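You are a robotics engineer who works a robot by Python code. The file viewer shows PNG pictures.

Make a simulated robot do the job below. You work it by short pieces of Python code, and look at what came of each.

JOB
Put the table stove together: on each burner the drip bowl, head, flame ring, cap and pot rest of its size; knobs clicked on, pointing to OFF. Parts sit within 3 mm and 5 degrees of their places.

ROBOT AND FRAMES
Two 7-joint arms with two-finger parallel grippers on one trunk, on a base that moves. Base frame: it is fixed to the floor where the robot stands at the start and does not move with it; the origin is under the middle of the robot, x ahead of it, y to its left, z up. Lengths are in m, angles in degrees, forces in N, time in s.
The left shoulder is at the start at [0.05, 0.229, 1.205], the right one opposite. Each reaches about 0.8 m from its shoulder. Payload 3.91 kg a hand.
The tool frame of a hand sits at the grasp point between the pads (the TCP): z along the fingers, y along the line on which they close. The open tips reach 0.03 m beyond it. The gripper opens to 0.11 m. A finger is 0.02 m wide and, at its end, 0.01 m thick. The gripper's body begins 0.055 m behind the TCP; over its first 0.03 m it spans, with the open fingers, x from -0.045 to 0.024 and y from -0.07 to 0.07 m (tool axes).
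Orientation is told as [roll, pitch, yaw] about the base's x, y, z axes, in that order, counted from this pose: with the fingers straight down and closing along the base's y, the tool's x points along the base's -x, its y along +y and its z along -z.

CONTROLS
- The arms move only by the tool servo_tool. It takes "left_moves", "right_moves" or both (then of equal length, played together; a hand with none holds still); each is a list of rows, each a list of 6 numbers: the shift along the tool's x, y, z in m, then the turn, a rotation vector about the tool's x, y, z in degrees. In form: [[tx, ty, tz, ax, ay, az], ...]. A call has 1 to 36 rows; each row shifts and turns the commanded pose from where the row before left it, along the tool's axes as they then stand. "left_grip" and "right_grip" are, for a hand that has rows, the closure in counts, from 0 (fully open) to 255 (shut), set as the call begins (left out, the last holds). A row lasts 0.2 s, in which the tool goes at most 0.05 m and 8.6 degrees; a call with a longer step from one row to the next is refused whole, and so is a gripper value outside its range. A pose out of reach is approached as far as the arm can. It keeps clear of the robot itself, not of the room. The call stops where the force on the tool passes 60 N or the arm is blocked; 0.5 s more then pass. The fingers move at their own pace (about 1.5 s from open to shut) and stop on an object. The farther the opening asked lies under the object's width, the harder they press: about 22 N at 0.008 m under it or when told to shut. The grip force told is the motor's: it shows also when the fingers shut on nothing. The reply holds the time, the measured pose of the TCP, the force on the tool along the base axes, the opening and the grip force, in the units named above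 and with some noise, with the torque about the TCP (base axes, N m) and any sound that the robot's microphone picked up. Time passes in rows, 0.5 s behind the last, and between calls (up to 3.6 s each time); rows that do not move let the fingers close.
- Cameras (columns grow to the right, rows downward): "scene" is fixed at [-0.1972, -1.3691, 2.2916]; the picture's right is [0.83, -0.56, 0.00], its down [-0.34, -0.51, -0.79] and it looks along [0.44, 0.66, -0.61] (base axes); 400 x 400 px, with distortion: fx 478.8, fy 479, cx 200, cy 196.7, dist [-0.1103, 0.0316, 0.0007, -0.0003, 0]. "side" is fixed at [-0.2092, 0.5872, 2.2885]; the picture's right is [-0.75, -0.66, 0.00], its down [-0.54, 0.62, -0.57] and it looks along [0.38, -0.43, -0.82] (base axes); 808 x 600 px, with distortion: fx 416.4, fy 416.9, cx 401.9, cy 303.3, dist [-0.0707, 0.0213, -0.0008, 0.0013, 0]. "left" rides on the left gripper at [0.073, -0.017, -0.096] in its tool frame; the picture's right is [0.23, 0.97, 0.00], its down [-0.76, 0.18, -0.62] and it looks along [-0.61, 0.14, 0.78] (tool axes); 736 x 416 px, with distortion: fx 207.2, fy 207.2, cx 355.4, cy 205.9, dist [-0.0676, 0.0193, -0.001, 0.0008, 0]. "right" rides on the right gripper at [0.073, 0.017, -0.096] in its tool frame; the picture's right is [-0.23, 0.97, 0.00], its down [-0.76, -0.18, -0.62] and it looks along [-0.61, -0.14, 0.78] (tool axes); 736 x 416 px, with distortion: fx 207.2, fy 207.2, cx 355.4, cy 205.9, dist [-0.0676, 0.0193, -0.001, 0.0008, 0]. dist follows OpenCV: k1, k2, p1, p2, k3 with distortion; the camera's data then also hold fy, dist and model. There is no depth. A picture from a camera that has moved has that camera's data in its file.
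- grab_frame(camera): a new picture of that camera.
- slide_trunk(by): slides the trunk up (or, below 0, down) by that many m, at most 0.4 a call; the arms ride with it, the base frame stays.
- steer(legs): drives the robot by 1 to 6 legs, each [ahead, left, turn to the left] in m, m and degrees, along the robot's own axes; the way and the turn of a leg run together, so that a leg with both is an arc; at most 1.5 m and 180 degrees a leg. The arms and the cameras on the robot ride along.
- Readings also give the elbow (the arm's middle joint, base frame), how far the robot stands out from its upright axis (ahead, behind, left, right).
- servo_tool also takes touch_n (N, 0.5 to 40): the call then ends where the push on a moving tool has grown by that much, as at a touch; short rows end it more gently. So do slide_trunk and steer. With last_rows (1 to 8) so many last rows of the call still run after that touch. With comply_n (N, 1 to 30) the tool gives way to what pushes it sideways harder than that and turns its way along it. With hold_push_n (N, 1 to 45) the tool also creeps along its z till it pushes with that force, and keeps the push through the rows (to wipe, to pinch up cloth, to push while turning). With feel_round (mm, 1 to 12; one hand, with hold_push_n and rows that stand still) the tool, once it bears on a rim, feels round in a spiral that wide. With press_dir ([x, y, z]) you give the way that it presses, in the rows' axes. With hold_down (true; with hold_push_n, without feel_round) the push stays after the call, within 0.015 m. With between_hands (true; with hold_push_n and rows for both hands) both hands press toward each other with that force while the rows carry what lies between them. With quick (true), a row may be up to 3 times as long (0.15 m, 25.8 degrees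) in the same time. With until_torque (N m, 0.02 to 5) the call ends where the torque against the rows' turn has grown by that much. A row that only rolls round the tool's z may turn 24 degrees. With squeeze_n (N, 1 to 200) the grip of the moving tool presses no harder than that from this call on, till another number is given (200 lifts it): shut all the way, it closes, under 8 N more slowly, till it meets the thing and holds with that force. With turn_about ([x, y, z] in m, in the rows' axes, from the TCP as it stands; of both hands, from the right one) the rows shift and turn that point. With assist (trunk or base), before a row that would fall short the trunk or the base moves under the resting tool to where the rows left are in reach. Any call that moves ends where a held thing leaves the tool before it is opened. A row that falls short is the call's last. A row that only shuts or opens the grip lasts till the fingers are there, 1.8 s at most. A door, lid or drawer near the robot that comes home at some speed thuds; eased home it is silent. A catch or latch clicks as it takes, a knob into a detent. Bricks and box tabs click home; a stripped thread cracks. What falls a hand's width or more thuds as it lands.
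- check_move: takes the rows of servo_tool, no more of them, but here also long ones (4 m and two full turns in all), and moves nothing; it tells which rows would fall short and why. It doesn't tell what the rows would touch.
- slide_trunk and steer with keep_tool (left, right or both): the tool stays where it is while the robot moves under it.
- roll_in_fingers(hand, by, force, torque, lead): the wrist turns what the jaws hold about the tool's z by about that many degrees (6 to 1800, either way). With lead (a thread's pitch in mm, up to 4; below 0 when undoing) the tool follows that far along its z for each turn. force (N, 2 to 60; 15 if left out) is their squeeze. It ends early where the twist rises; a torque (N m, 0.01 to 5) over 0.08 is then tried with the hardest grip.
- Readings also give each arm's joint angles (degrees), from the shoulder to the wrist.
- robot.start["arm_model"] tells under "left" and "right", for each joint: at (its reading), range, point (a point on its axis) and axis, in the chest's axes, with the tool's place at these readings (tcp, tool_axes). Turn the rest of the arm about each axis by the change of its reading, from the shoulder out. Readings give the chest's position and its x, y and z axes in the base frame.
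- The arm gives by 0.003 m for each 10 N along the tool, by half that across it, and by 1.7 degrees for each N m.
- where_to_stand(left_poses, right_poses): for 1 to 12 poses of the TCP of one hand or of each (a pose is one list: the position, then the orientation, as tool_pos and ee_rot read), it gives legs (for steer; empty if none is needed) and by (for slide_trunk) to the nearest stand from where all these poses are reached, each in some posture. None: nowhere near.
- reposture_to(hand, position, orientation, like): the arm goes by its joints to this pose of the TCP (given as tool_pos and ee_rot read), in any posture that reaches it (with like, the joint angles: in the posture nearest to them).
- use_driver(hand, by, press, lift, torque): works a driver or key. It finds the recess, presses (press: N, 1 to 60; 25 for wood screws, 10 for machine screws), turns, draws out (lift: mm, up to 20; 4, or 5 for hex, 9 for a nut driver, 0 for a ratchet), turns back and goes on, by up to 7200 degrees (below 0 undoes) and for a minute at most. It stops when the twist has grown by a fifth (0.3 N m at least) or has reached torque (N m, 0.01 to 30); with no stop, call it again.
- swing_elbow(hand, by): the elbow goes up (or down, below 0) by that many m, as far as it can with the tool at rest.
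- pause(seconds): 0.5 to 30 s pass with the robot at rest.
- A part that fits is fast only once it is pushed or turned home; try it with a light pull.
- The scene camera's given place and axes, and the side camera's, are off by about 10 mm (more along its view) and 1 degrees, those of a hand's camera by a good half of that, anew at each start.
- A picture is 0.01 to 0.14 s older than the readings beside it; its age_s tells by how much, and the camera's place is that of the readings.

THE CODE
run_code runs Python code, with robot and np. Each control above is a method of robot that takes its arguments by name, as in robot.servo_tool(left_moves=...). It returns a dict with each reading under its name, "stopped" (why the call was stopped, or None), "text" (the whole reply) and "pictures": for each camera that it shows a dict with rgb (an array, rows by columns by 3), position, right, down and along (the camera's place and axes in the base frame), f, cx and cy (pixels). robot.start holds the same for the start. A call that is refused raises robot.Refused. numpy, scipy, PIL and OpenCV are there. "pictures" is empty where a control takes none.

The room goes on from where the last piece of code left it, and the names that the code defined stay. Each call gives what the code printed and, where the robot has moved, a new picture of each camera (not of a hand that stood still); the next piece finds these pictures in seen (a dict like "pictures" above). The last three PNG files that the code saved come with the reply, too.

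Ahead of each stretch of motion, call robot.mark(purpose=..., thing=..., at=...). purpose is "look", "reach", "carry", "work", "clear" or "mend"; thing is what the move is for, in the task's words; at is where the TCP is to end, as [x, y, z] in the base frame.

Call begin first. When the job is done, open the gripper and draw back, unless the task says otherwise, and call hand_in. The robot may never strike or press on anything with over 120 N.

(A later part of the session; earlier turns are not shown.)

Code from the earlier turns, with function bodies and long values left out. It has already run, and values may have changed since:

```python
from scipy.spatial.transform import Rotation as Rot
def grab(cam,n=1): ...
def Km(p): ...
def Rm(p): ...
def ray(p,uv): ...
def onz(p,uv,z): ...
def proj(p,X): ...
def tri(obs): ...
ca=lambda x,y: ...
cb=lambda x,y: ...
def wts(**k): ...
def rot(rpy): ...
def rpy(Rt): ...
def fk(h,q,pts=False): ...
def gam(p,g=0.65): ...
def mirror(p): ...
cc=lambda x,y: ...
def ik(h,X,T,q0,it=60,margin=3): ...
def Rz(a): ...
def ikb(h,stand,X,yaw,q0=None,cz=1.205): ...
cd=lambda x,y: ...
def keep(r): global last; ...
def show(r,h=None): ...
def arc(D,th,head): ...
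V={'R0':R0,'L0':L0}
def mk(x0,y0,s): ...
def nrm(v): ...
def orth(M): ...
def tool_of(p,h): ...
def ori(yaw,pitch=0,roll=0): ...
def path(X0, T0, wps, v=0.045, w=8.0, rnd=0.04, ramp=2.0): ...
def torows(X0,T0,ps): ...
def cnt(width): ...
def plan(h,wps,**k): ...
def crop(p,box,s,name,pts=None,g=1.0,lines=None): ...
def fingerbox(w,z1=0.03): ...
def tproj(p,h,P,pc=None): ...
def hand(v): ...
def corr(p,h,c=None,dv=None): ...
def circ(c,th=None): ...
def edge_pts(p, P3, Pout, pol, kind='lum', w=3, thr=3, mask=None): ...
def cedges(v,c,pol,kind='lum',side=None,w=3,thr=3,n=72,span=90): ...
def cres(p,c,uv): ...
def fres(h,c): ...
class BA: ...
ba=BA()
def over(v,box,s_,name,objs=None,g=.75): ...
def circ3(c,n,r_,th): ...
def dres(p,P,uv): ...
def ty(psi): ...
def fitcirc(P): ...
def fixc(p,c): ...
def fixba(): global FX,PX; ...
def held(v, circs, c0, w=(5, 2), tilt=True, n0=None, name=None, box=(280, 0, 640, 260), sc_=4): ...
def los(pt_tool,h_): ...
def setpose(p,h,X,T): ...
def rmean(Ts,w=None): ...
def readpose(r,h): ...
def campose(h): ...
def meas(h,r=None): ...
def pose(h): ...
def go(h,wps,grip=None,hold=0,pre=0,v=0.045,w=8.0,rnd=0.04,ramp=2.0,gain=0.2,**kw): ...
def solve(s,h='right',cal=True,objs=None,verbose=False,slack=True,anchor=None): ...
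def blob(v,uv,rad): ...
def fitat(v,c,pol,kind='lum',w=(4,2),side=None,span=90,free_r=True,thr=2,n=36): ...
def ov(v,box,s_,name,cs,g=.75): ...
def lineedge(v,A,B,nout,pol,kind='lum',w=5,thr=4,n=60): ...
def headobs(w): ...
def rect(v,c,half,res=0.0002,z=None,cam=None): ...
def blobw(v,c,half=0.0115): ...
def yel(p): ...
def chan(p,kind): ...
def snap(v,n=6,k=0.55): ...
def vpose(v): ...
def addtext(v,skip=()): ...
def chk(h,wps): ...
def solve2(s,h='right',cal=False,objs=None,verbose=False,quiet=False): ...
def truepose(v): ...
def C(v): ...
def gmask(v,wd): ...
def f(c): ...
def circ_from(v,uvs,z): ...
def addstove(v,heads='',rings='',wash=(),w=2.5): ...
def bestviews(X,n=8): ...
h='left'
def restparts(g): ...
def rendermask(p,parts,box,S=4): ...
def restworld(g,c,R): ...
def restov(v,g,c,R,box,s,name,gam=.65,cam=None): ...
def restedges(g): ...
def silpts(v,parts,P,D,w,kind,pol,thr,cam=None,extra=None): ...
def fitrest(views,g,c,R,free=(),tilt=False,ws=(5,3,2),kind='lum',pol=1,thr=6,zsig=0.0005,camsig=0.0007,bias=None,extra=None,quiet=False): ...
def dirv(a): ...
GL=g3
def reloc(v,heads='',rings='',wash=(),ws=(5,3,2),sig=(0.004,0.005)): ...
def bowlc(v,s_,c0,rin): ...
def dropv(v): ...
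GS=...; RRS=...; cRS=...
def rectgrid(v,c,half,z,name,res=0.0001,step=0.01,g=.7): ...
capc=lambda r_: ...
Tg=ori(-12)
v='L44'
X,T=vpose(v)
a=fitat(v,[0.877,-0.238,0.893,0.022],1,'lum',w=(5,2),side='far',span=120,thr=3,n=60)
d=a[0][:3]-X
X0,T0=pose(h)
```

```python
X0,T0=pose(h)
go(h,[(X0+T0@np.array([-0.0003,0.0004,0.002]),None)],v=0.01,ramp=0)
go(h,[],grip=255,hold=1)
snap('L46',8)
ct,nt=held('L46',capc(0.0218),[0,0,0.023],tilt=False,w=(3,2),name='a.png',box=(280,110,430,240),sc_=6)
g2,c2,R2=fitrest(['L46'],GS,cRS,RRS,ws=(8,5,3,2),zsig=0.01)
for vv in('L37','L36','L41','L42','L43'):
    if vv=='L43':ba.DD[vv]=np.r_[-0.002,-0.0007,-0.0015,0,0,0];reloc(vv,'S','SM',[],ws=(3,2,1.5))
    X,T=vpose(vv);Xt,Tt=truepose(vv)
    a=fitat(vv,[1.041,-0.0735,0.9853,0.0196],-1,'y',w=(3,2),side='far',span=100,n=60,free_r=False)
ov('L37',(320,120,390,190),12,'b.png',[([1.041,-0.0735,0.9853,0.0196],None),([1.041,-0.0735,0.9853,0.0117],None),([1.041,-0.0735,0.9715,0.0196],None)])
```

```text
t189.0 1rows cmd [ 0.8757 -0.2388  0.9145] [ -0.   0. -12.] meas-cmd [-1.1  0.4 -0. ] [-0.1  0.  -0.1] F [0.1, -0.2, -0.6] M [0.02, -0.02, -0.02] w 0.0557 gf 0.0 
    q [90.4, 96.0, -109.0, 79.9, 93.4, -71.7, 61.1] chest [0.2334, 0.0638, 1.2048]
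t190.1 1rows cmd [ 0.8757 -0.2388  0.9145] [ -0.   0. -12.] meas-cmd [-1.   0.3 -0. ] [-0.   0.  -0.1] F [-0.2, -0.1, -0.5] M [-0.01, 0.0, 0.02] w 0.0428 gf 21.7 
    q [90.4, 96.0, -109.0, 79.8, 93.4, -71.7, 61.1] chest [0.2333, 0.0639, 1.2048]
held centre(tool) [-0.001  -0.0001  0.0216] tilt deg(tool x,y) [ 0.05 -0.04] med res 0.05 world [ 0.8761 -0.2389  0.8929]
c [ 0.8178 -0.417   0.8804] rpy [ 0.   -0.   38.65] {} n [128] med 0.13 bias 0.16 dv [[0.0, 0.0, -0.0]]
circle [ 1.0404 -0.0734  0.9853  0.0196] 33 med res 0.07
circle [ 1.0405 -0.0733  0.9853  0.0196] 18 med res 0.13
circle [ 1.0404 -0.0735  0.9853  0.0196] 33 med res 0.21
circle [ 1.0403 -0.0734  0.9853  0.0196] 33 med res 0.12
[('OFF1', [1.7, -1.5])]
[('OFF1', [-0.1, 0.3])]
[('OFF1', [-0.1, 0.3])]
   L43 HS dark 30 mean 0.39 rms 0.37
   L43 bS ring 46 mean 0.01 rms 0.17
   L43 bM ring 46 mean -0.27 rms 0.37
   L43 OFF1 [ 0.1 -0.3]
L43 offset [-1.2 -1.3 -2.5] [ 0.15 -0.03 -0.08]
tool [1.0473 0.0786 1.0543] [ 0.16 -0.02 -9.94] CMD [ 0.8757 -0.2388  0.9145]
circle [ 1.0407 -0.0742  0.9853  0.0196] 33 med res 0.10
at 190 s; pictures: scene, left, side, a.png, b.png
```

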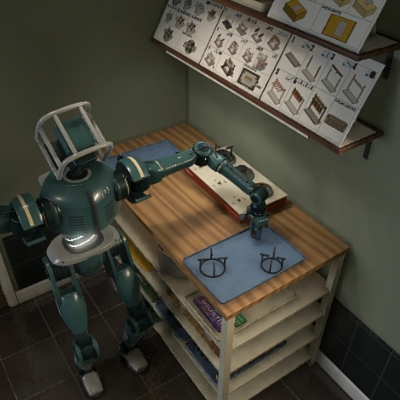

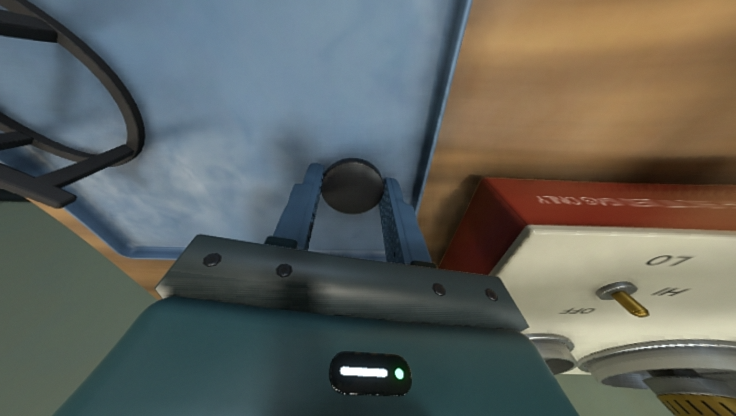

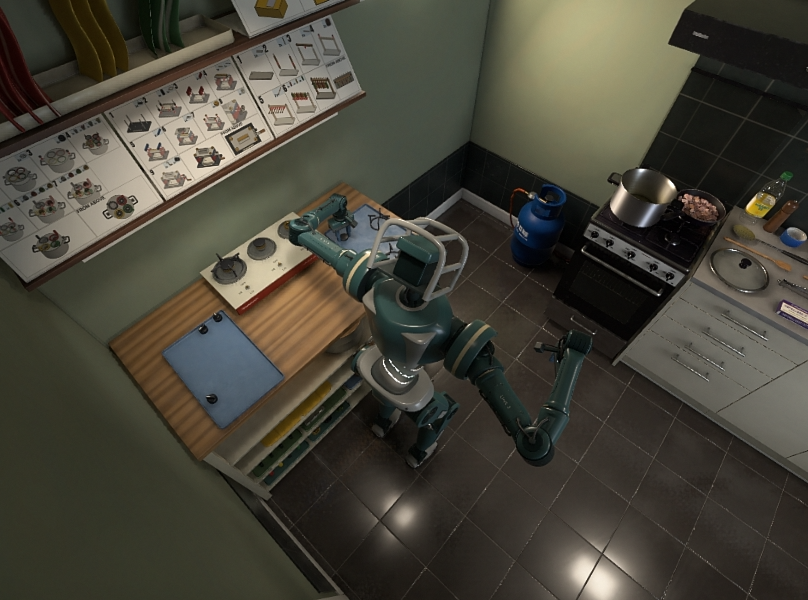

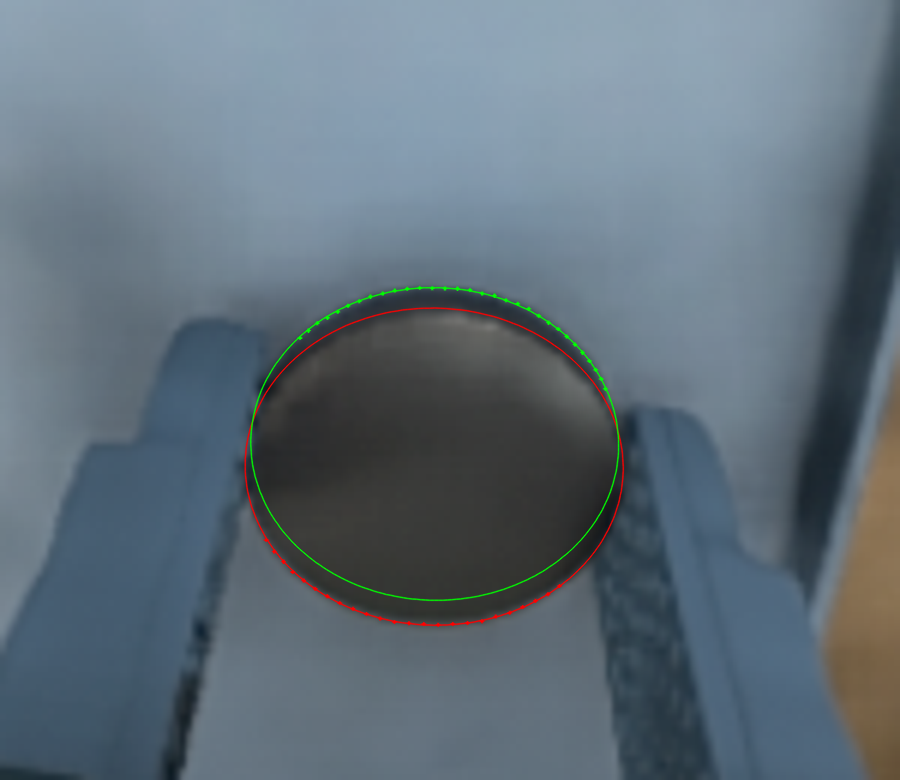

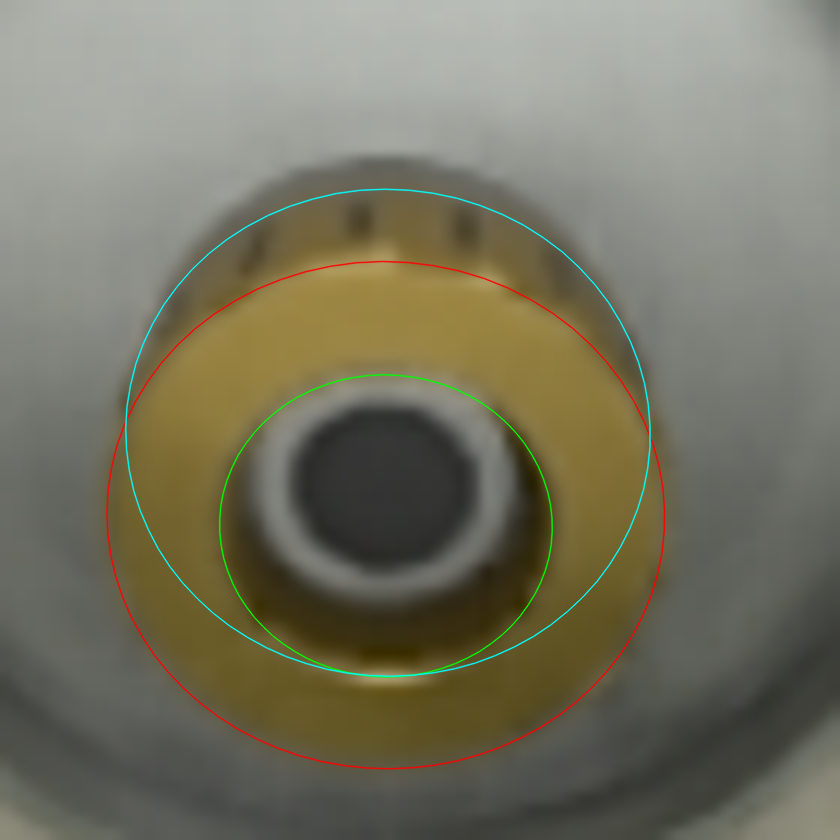

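```python
capt=ct.copy()
X0,T0=pose(h);Tp=ori(-10)
Xp=np.array([1.0412,-0.0724,1.028])
wps=[(X0+[0.002,0.0,0.115],None),([1.033,-0.081,1.064],Tp),(Xp,Tp)]
print(chk(h,wps))
robot.mark(purpose='carry',thing='small cap',at=[1.0404,-0.0735,1.015])
go(h,wps,rnd=0.03,hold=1)
snap('L47',8);v='L47'
ba.DD[v]=np.r_[-0.0018,-0.0007,-0.0015,0,0,0]
Xt,Tt=reloc(v,'','SM',[],ws=(3,2,1.5));print('cap',Xt+Tt@capt,'meas',meas(h)[0])
p=C(v)
crop(V[v],(290,100,420,230),8,'a.png',g=.65,lines=[proj(p,circ(np.r_[Xt+Tt@capt,0.0218])),proj(p,circ([1.0404,-0.0735,0.9853,0.0196])),proj(p,circ([1.0404,-0.0735,0.9715,0.0196]))])
```

```text
every row is in reach
t192.7 12rows cmd [ 1.0414 -0.0724  1.0287] [ -0.    0.  -10.1] meas-cmd [0.8 0.1 3.5] [ 0.   0.2 -0.4] F [0.9, -0.6, -0.3] M [0.02, 0.02, -0.03] w 0.0428 gf 22.2 
    q [99.8, 101.1, -89.2, 40.6, 81.0, -95.5, 18.5] chest [0.2335, 0.0636, 1.2035]
[('OFF2', [-1.3, -0.3])]
[('OFF2', [-0.0, -0.1])]
[('OFF2', [-0.0, -0.1])]
   L47 bS ring 46 mean -0.12 rms 0.36
   L47 bM ring 46 mean 0.03 rms 0.22
   L47 OFF2 [0.  0.1]
L47 offset [-1.6 -0.3 -1.6] [ 0.18 -0.02  0.03]
tool [ 1.0401 -0.0726  1.0287] [  0.16   0.14 -10.21] CMD [ 1.0414 -0.0724  1.0287]
cap [ 1.04100942 -0.07283699  1.0070953 ] meas [ 1.04201417 -0.07234121  1.03146937]
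at 193 s; pictures: scene, left, side, a.png
```

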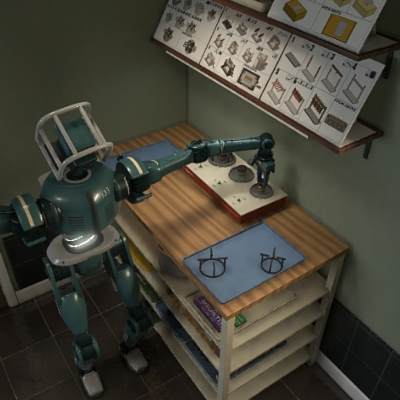

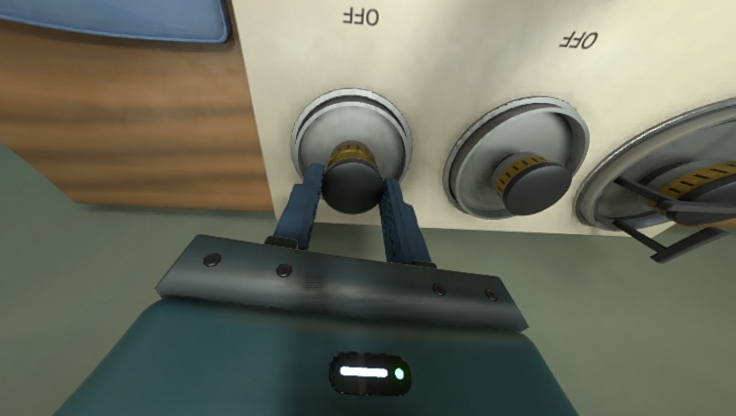

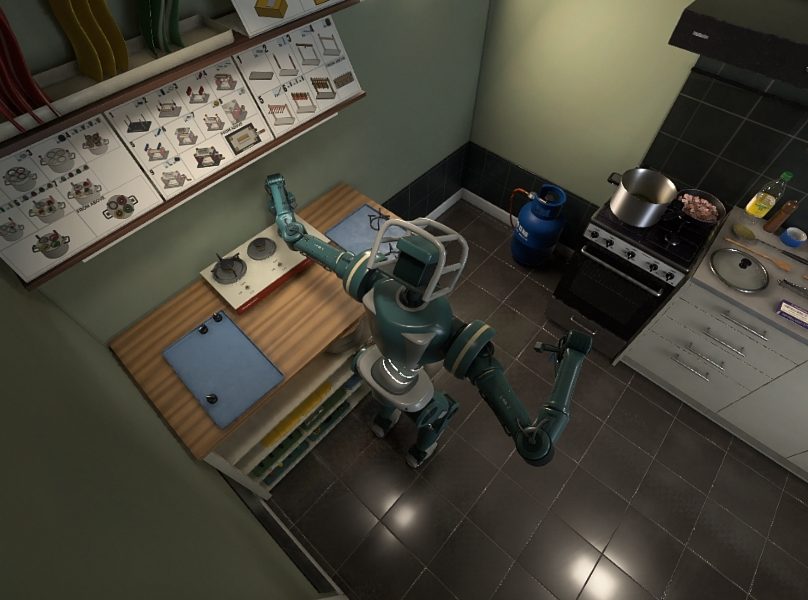

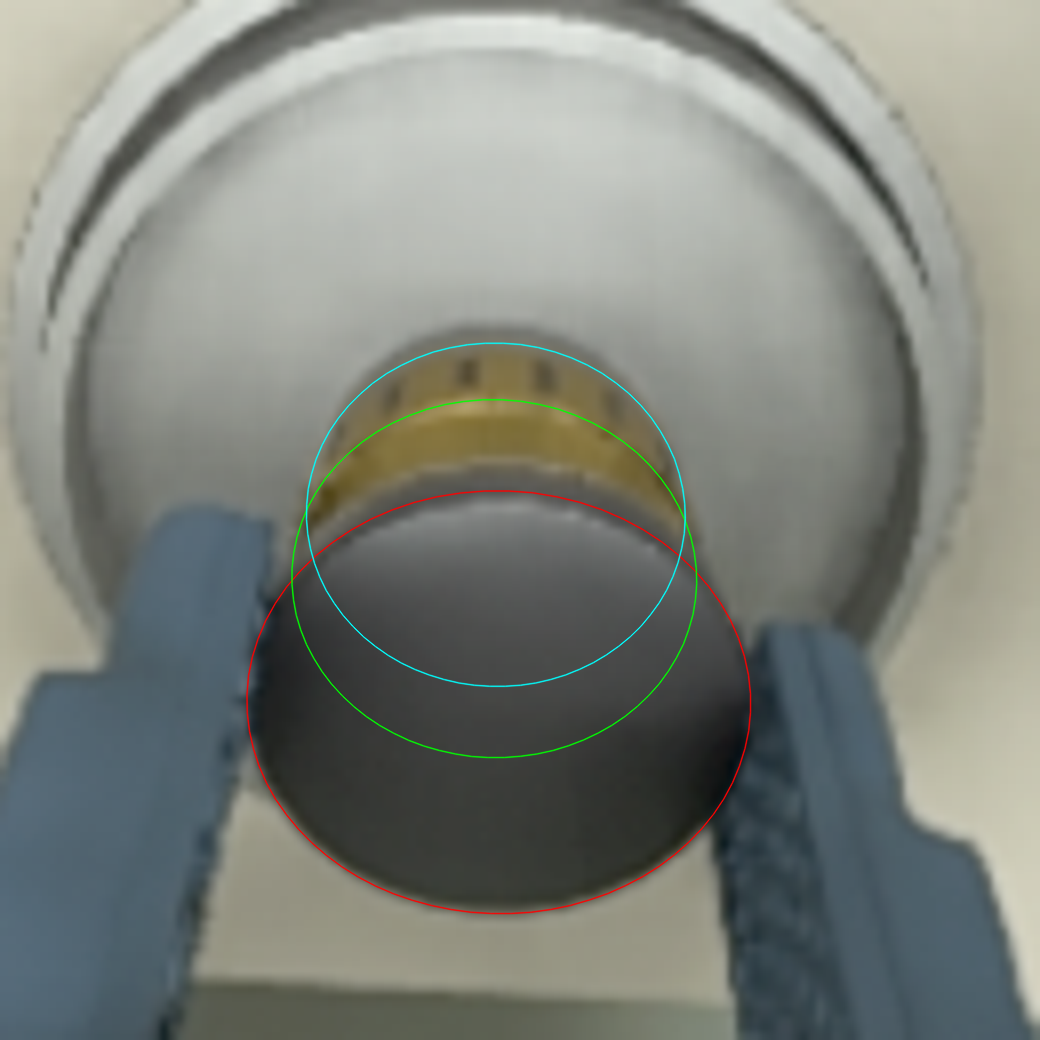

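```python
X0,T0=pose(h);d=np.array([-0.0002,-0.0005,0])
go(h,[(X0+d+[0,0,-0.002],None),(X0+d+[0,0,-0.022],None)],v=0.004,ramp=0,rnd=0.001,touch_n=5)
snap('L48',8);v='L48'
ba.DD[v]=np.r_[-0.0018,-0.0007,-0.0015,0,0,0]
Xt,Tt=reloc(v,'','SM',[],ws=(3,2,1.5));print('cap',Xt+Tt@capt,'meas',meas(h)[0])
p=C(v)
crop(V[v],(290,100,420,230),8,'a.png',g=.65,lines=[proj(p,circ(np.r_[Xt+Tt@capt,0.0218])),proj(p,circ([1.0404,-0.0735,0.9853,0.0196])),proj(p,circ([1.0404,-0.0735,0.9715,0.0196]))])
GM=dict(GL);GM.update(Ro=GL['Ro']-0.008,Ri=GL['Ri']-0.008,r0=0.0191,r1=0.060)
restov('L17',GM,[0.608,-0.291,0.881],Rz(-28),(230,0,400,80),7,'b.png')
restov('L11',GM,[0.608,-0.291,0.881],Rz(-28),(320,0,540,80),6,'c.png')
```

```text
t194.4 6rows cmd [ 1.0412 -0.0729  1.015 ] [ -0.    0.  -10.1] meas-cmd [ 0.1 -0.3 -0. ] [-0.1  0.2 -0.3] F [-2.0, 1.0, 0.3] M [0.0, -0.01, 0.0] w 0.0428 gf 22.2 
    q [99.6, 101.4, -93.7, 41.0, 84.5, -92.5, 19.0] chest [0.2332, 0.0636, 1.2033]
    ["stopped in row 6 (left hand): the force on the tool changed by as much as was asked; the commanded pose now lies on the row's line, as far along as the tool got"]
[('OFF2', [1.6, -1.2])]
[('OFF2', [0.0, -0.1])]
[('OFF2', [0.0, -0.1])]
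   L48 bS ring 46 mean -0.07 rms 0.29
   L48 bM ring 46 mean 0.02 rms 0.28
   L48 OFF2 [0.  0.1]
L48 offset [-1.5 -1.  -2.3] [ 0.12 -0.03 -0.05]
tool [ 1.0397 -0.0741  1.0128] [  0.06   0.12 -10.27] CMD [ 1.0412 -0.0729  1.015 ]
cap [ 1.04062438 -0.07432971  0.99120755] meas [ 1.04123224 -0.07322347  1.01503421]
at 194 s; pictures: scene, left, side, a.png, b.png, c.png
```

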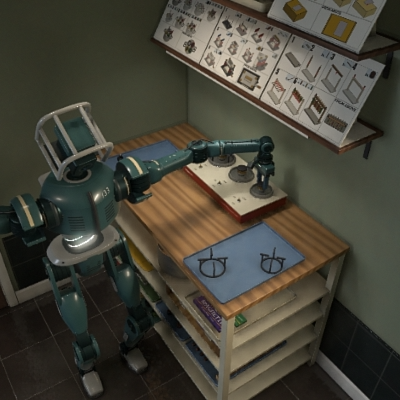

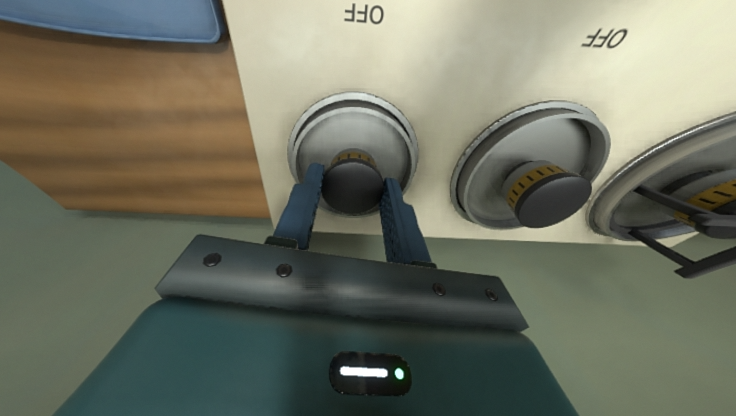

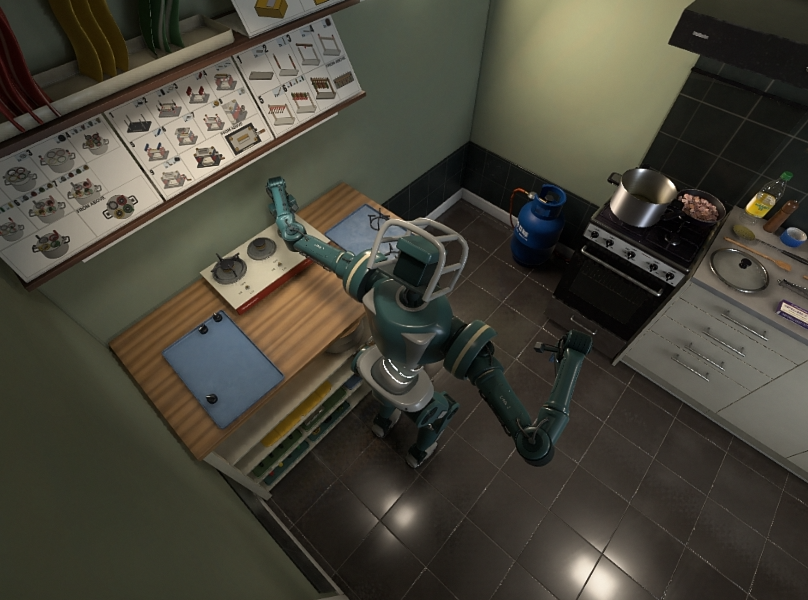

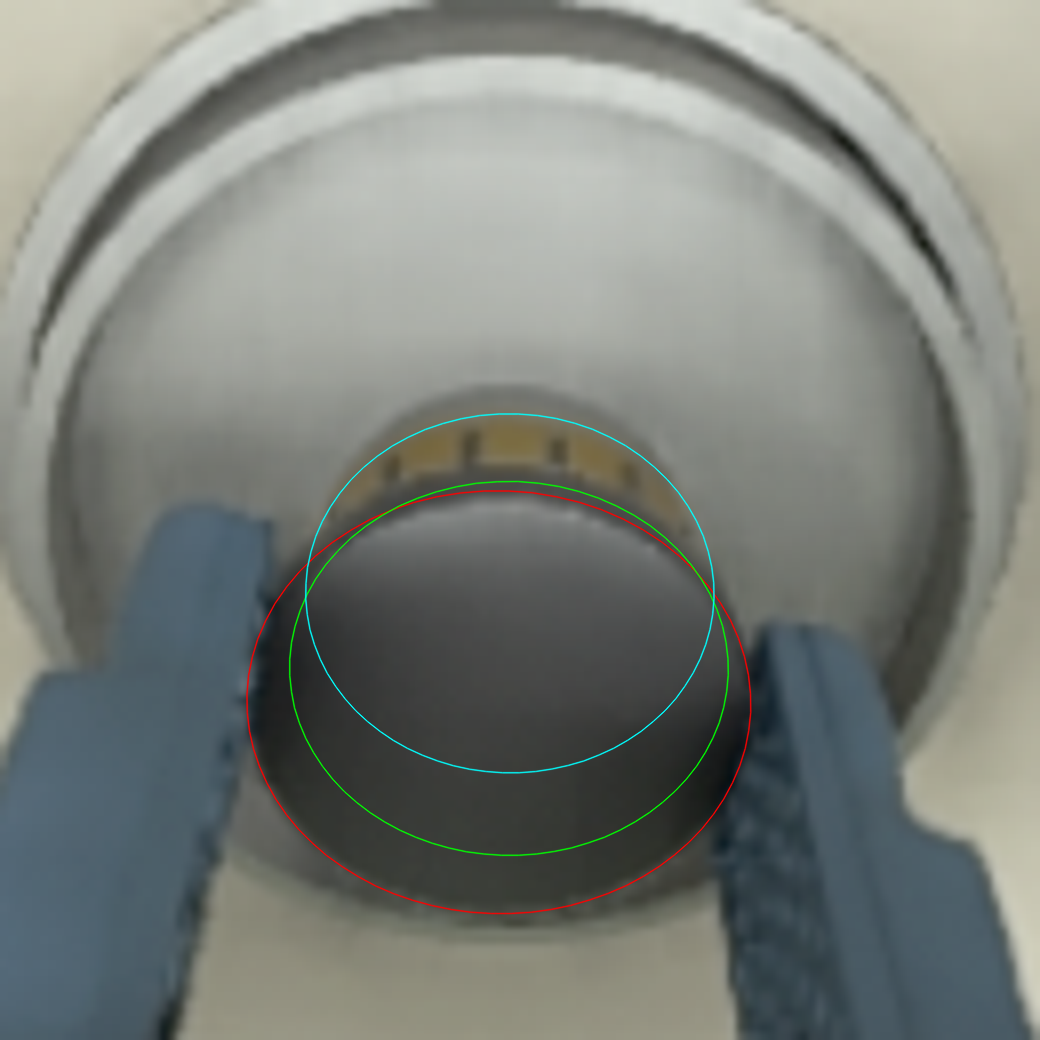

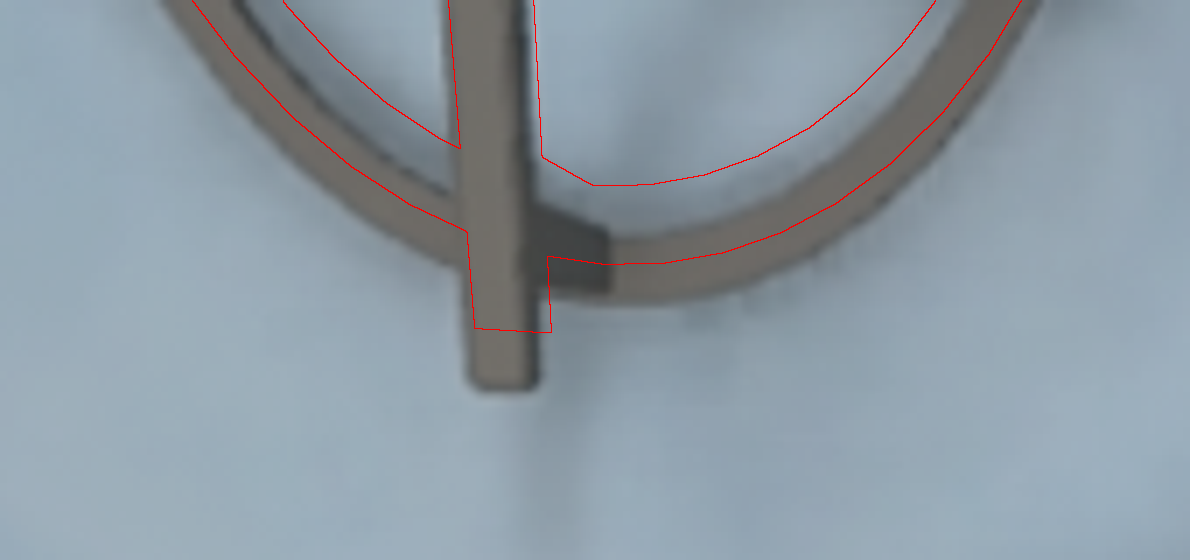

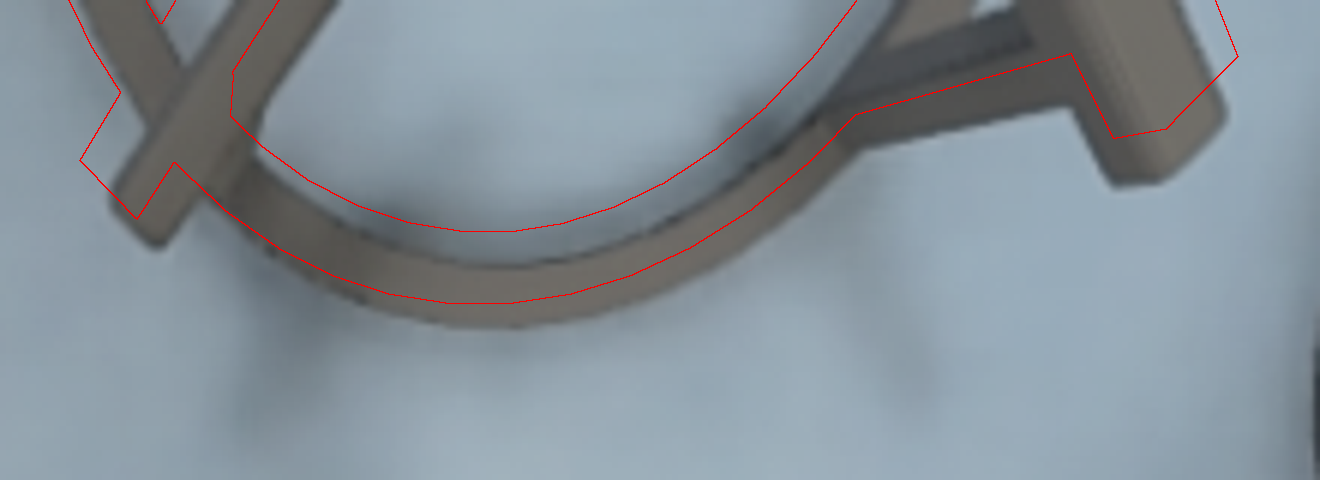

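```python
GM,cRM,RRM=fitrest(['L17','L18','L11','L12','L4'],GM,[0.611,-0.2935,0.881],Rz(-28),free=('Ro','Ri','r0','r1'),ws=(7,4,3,2),camsig=0.001)
psi=Rot.from_matrix(RRM).as_euler('xyz',degrees=True)[2];rmid=(GM['r0']+GM['r1'])/2
Tg=ori(psi);Xg=cRM+rmid*dirv(psi-90);Xg[2]=0.959;print(Xg,psi)
X0,T0=pose(h)
print(chk(h,[(X0+[0,0,.04],None),(Xg+[0.025,0.015,0.08],Tg),(Xg+[0,0,0.036],Tg),(Xg,Tg)]))
robot.mark(purpose='clear',thing='small cap',at=(X0+[0,0,.04]).tolist())
go(h,[(X0+[0,0,.04],None)],grip=cnt(0.058),pre=2,ramp=1.5)
snap('L49',8)
crop(V['L49'],(280,60,430,210),6,'b.png',g=.7)
robot.mark(purpose='reach',thing='medium pot rest',at=Xg.tolist())
go(h,[(Xg+[0.025,0.015,0.08],Tg),(Xg+[0,0,0.036],Tg)],hold=1)
snap('L50',8)
g2,c2,R2=fitrest(['L50'],GM,cRM,RRM,ws=(6,3,2),zsig=0.01)
X,T=vpose('L50');print('bar mid in tool',T.T@(c2+rmid*(R2@[0,-1,0])+[0,0,GM['H']]-X),rpy(T))
restov('L50',GM,c2,R2,(300,40,560,250),5,'a.png')
```

```text
c [ 0.6112 -0.293   0.881 ] rpy [  0.    -0.   -28.33] {'Ro': np.float64(0.0532), 'Ri': np.float64(0.0466), 'r0': np.float64(0.0192), 'r1': np.float64(0.0604)} n [109, 79, 138, 93, 58] med 0.16 bias 0.21 dv [[0.4, -0.2, 1.1], [0.5, 1.6, 0.9], [-0.1, -0.1, -1.9], [-0.2, -0.2, -0.2], [-0.6, -0.1, -0.3]]
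[ 0.59231989 -0.32802115  0.959     ] -28.33106481634043
every row is in reach
t196.1 5rows cmd [ 1.0413 -0.0728  1.0548] [ -0.    0.1 -10. ] meas-cmd [ 0.5  0.2 -1.3] [-0.   0.1  0.2] F [0.0, -0.8, -0.3] M [-0.03, -0.01, 0.02] w 0.0577 gf 0.1 
    q [98.4, 100.4, -81.9, 40.1, 76.5, -99.4, 18.5] chest [0.2335, 0.0636, 1.2034]
t199.3 15rows cmd [ 0.5919 -0.328   0.9946] [ -0.    0.  -28.3] meas-cmd [-1.9  0.1 -2. ] [0.  0.1 0. ] F [-0.1, -0.4, 0.0] M [0.03, -0.02, 0.0] w 0.0577 gf 0.0 
    q [93.5, 75.9, -98.0, 114.0, 89.0, -85.4, 99.6] chest [0.2345, 0.0631, 1.205]
c [ 0.612  -0.2931  0.8805] rpy [  0.     0.   -28.97] {} n [332] med 0.18 bias 0.12 dv [[0.0, -0.0, -0.0]]
bar mid in tool [-0.00152823  0.00085823  0.05664869] [-3.48457574e-03  7.24933509e-02 -2.83131186e+01]
at 199 s; pictures: scene, left, side, b.png, a.png
```

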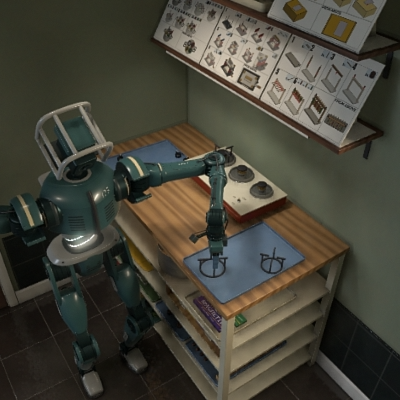

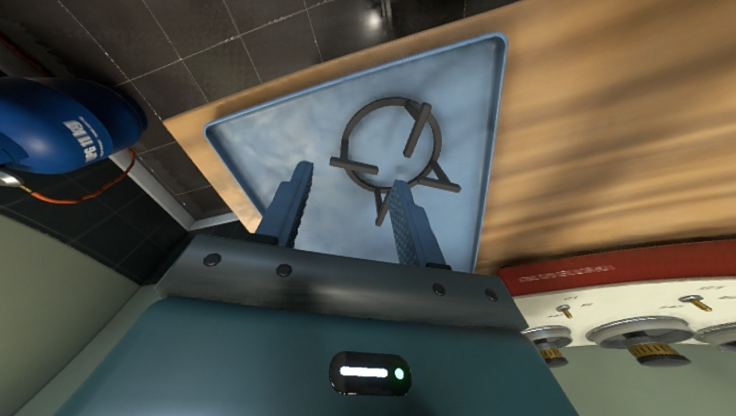

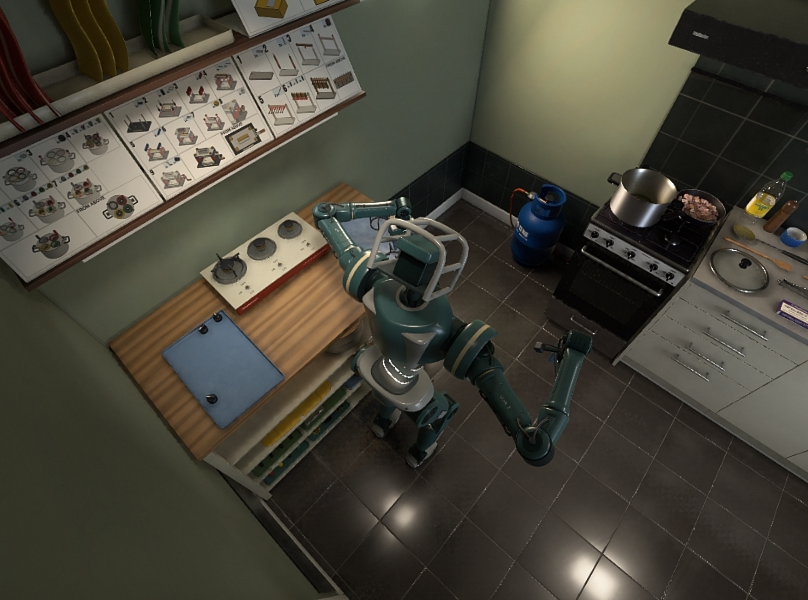

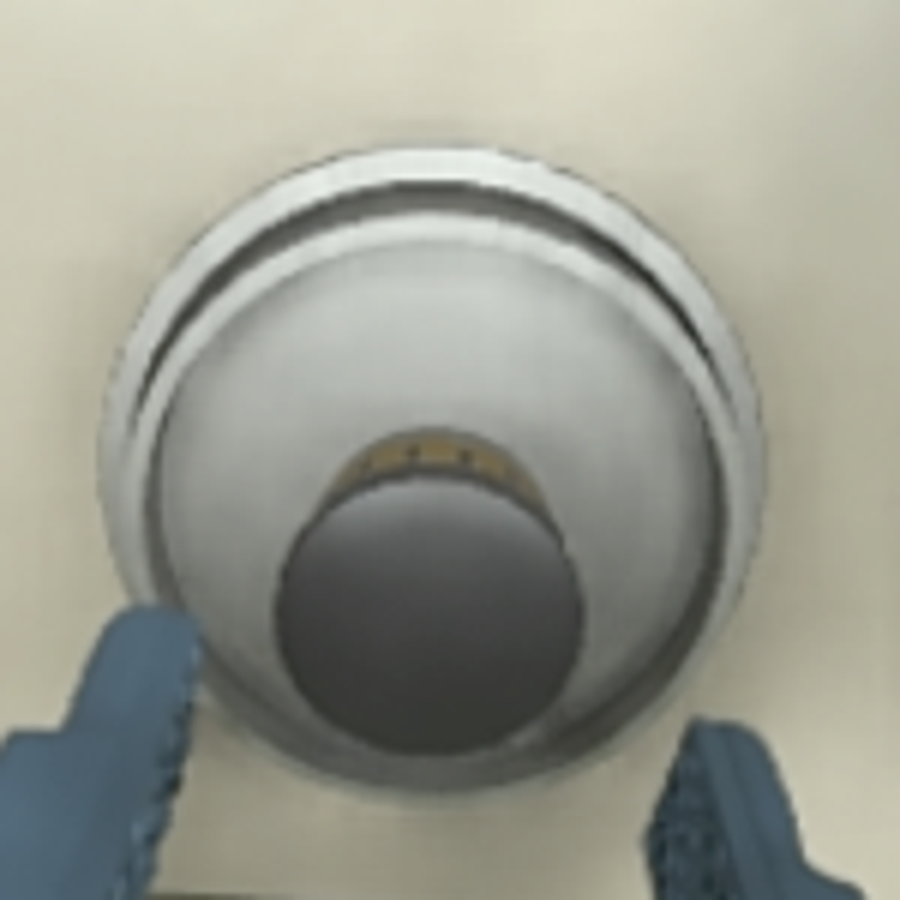

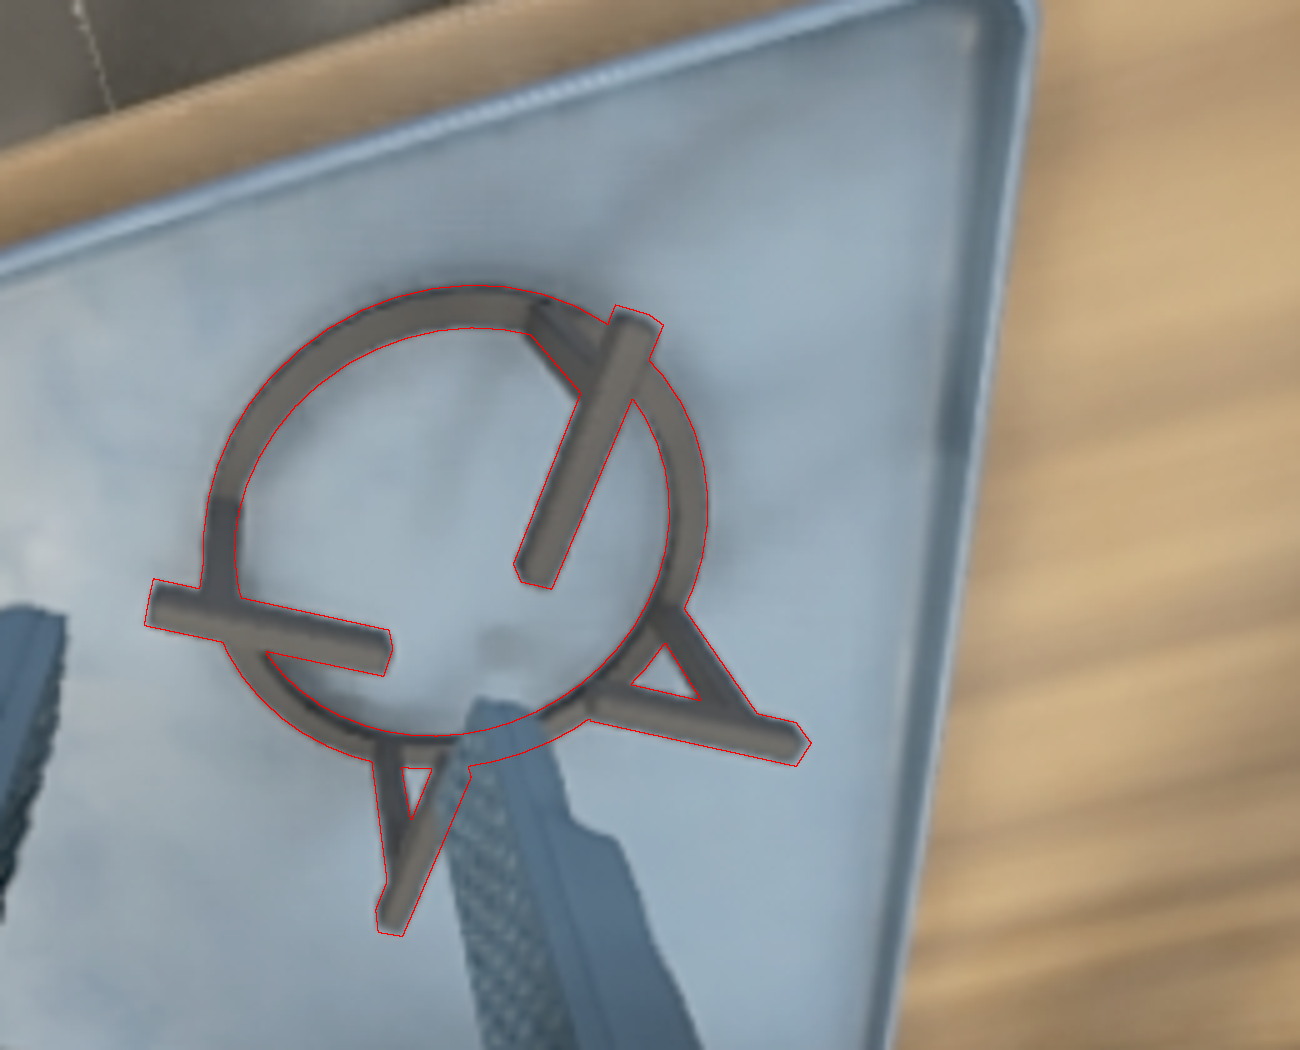

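```python
X0,T0=pose(h)
go(h,[(X0+T0@np.array([-0.0008,0.0005,0.035]),ori(-28.9))],v=0.025,ramp=1.5)
snap('L51',8)
g2,c2,R2=fitrest(['L51'],GM,c2,R2,ws=(5,3,2),zsig=0.01)
X,T=vpose('L51');print('bar mid in tool',T.T@(c2+rmid*(R2@[0,-1,0])+[0,0,GM['H']]-X),rpy(T))
restov('L51',GM,c2,R2,(290,60,560,270),4,'a.png')
```

```text
t200.3 3rows cmd [ 0.5928 -0.3279  0.9594] [ -0.    0.  -28.9] meas-cmd [-0.3  0.3 -0.9] [-0.   0.1  0.1] F [0.1, -0.4, 0.3] M [-0.01, -0.01, 0.01] w 0.0577 gf 0.0 
    q [89.2, 75.5, -99.7, 113.1, 85.8, -80.3, 98.9] chest [0.2345, 0.0632, 1.205]
c [ 0.6121 -0.2924  0.8802] rpy [ -0.     0.   -28.87] {} n [295] med 0.15 bias 0.08 dv [[0.0, 0.0, -0.0]]
bar mid in tool [-2.62580677e-05  5.60501394e-04  2.23089791e-02] [ -0.04534577   0.05832195 -28.83199202]
at 200 s; pictures: scene, left, side, a.png
```

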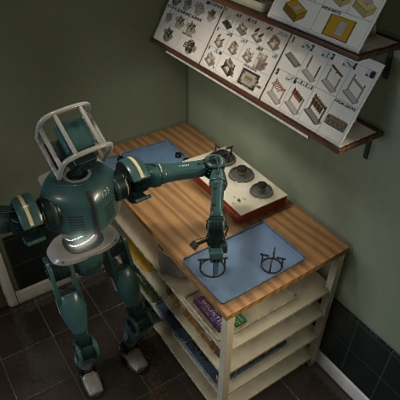

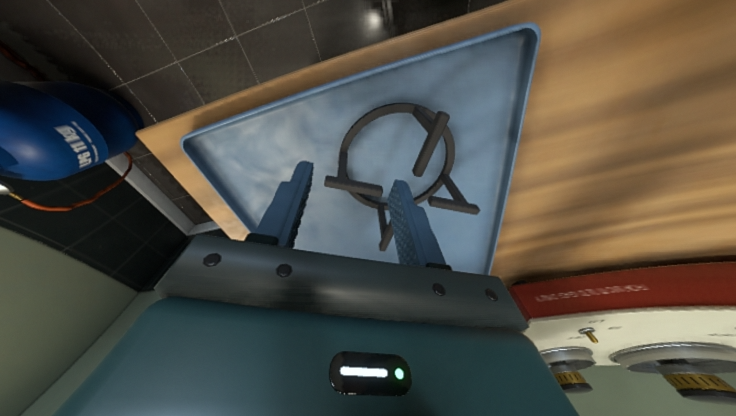

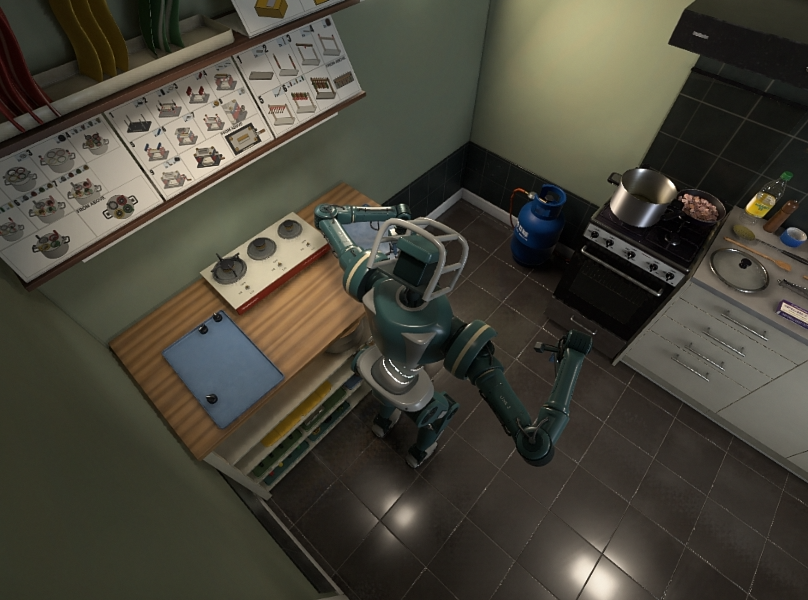

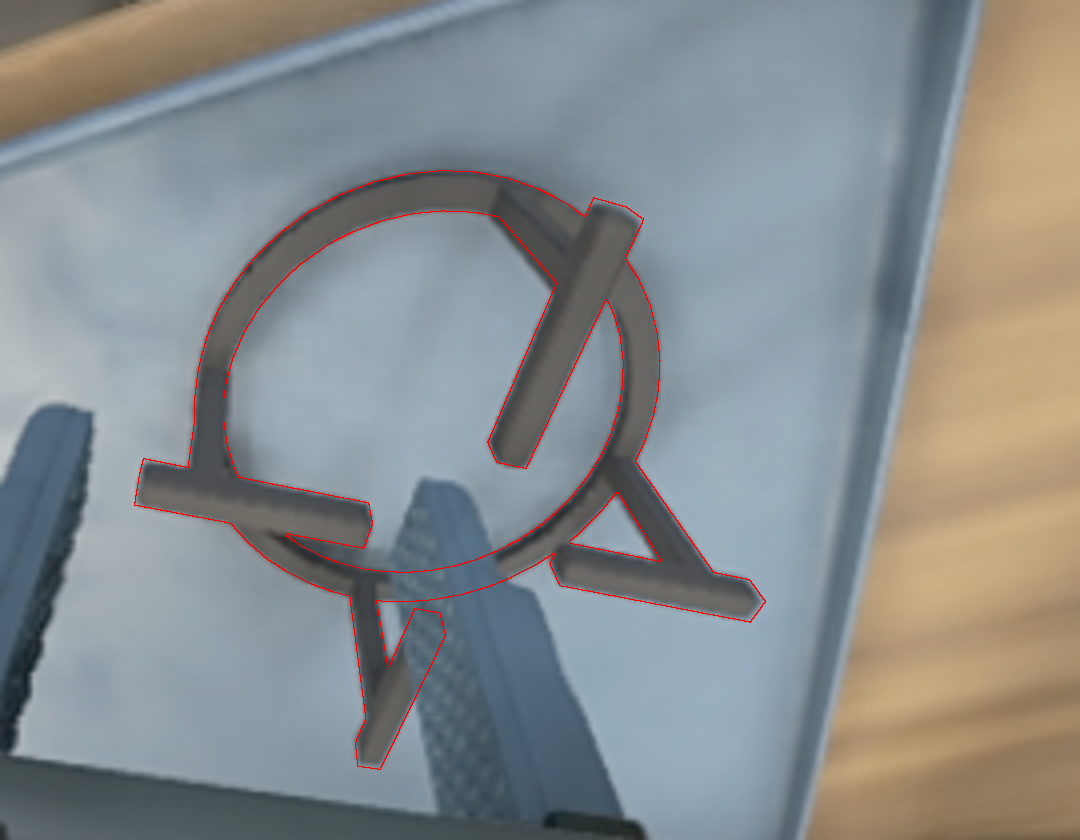

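```python
go(h,[],grip=255,hold=1)
snap('L52',8)
g2,c2,R2=fitrest(['L52'],GM,c2,R2,ws=(4,3,2),zsig=0.01,tilt=True)
X,T=vpose('L52');rt=T.T@(c2-X);Rt=T.T@R2;print('centre in tool',rt,Rot.from_matrix(ori(0)@Rt).as_euler('xyz',degrees=True))
ba.DD['L49']=np.r_[-0.0018,-0.0007,-0.0015,0,0,0];reloc('L49','','SM',[],ws=(3,2,1.5))
for vv in('L43','L31','L41','L29'):bowlc(vv,'M',(1.046,0.082),0.0547)
for vv in('L49','L37','L47','L35'):bowlc(vv,'S',(1.0425,-0.0735),0.0467)
print(ba.c('bM','top'),ba.c('bS','top'),ba.c('bL','top'))
```

```text
t201.3 1rows cmd [ 0.5928 -0.3279  0.9594] [ -0.    0.  -28.9] meas-cmd [-0.2  0.3 -0.7] [-0.   0.1  0. ] F [-0.5, 0.2, -0.2] M [-0.01, -0.05, -0.01] w 0.0409 gf 21.7 
    q [89.2, 75.5, -99.7, 113.1, 85.8, -80.4, 98.9] chest [0.2346, 0.0632, 1.205]
c [ 0.6116 -0.2929  0.8812] rpy [  0.04   0.2  -29.04] {} n [262] med 0.14 bias 0.1 dv [[-0.0, -0.0, 0.0]]
centre in tool [0.00014672 0.0396208  0.07776153] [ 0.07658707  0.14672318 -0.18140741]
[('OFF2', [-0.1, 0.0])]
[('OFF2', [0.0, -0.0])]
[('OFF2', [-0.0, 0.1])]
   L49 bS ring 40 mean -0.14 rms 0.39
   L49 bM ring 46 mean 0.00 rms 0.18
   L49 OFF2 [ 0.  -0.1]
L49 offset [-1.2 -0.2 -2.1] [ 0.11 -0.02  0.23]
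tool [ 1.0403 -0.073   1.0521] [ 0.07  0.12 -9.7 ] CMD [ 0.5928 -0.3279  0.9594]
L43 M [1.0458 0.0818 0.962  0.0547] 40 0.05
L31 M [1.0457 0.082  0.962  0.0547] 36 0.05
L41 M [1.0458 0.0819 0.962  0.0546] 28 0.1
L29 M [1.0455 0.0818 0.962  0.0546] 26 0.08
L49 S [ 1.0429 -0.0737  0.962   0.0467] 48 0.09
L37 S [ 1.0426 -0.0736  0.962   0.0466] 46 0.05
L47 S [ 1.0426 -0.0737  0.962   0.0467] 21 0.07
L35 S [ 1.0425 -0.0737  0.962   0.0466] 25 0.08
[1.04607424 0.08063344 0.96209462 0.0104358 ] [ 1.04136266 -0.07423341  0.96199768  0.008779  ] [1.05116313 0.24610461 0.9618869  0.01195907]
at 201 s; pictures: scene, left, side
```

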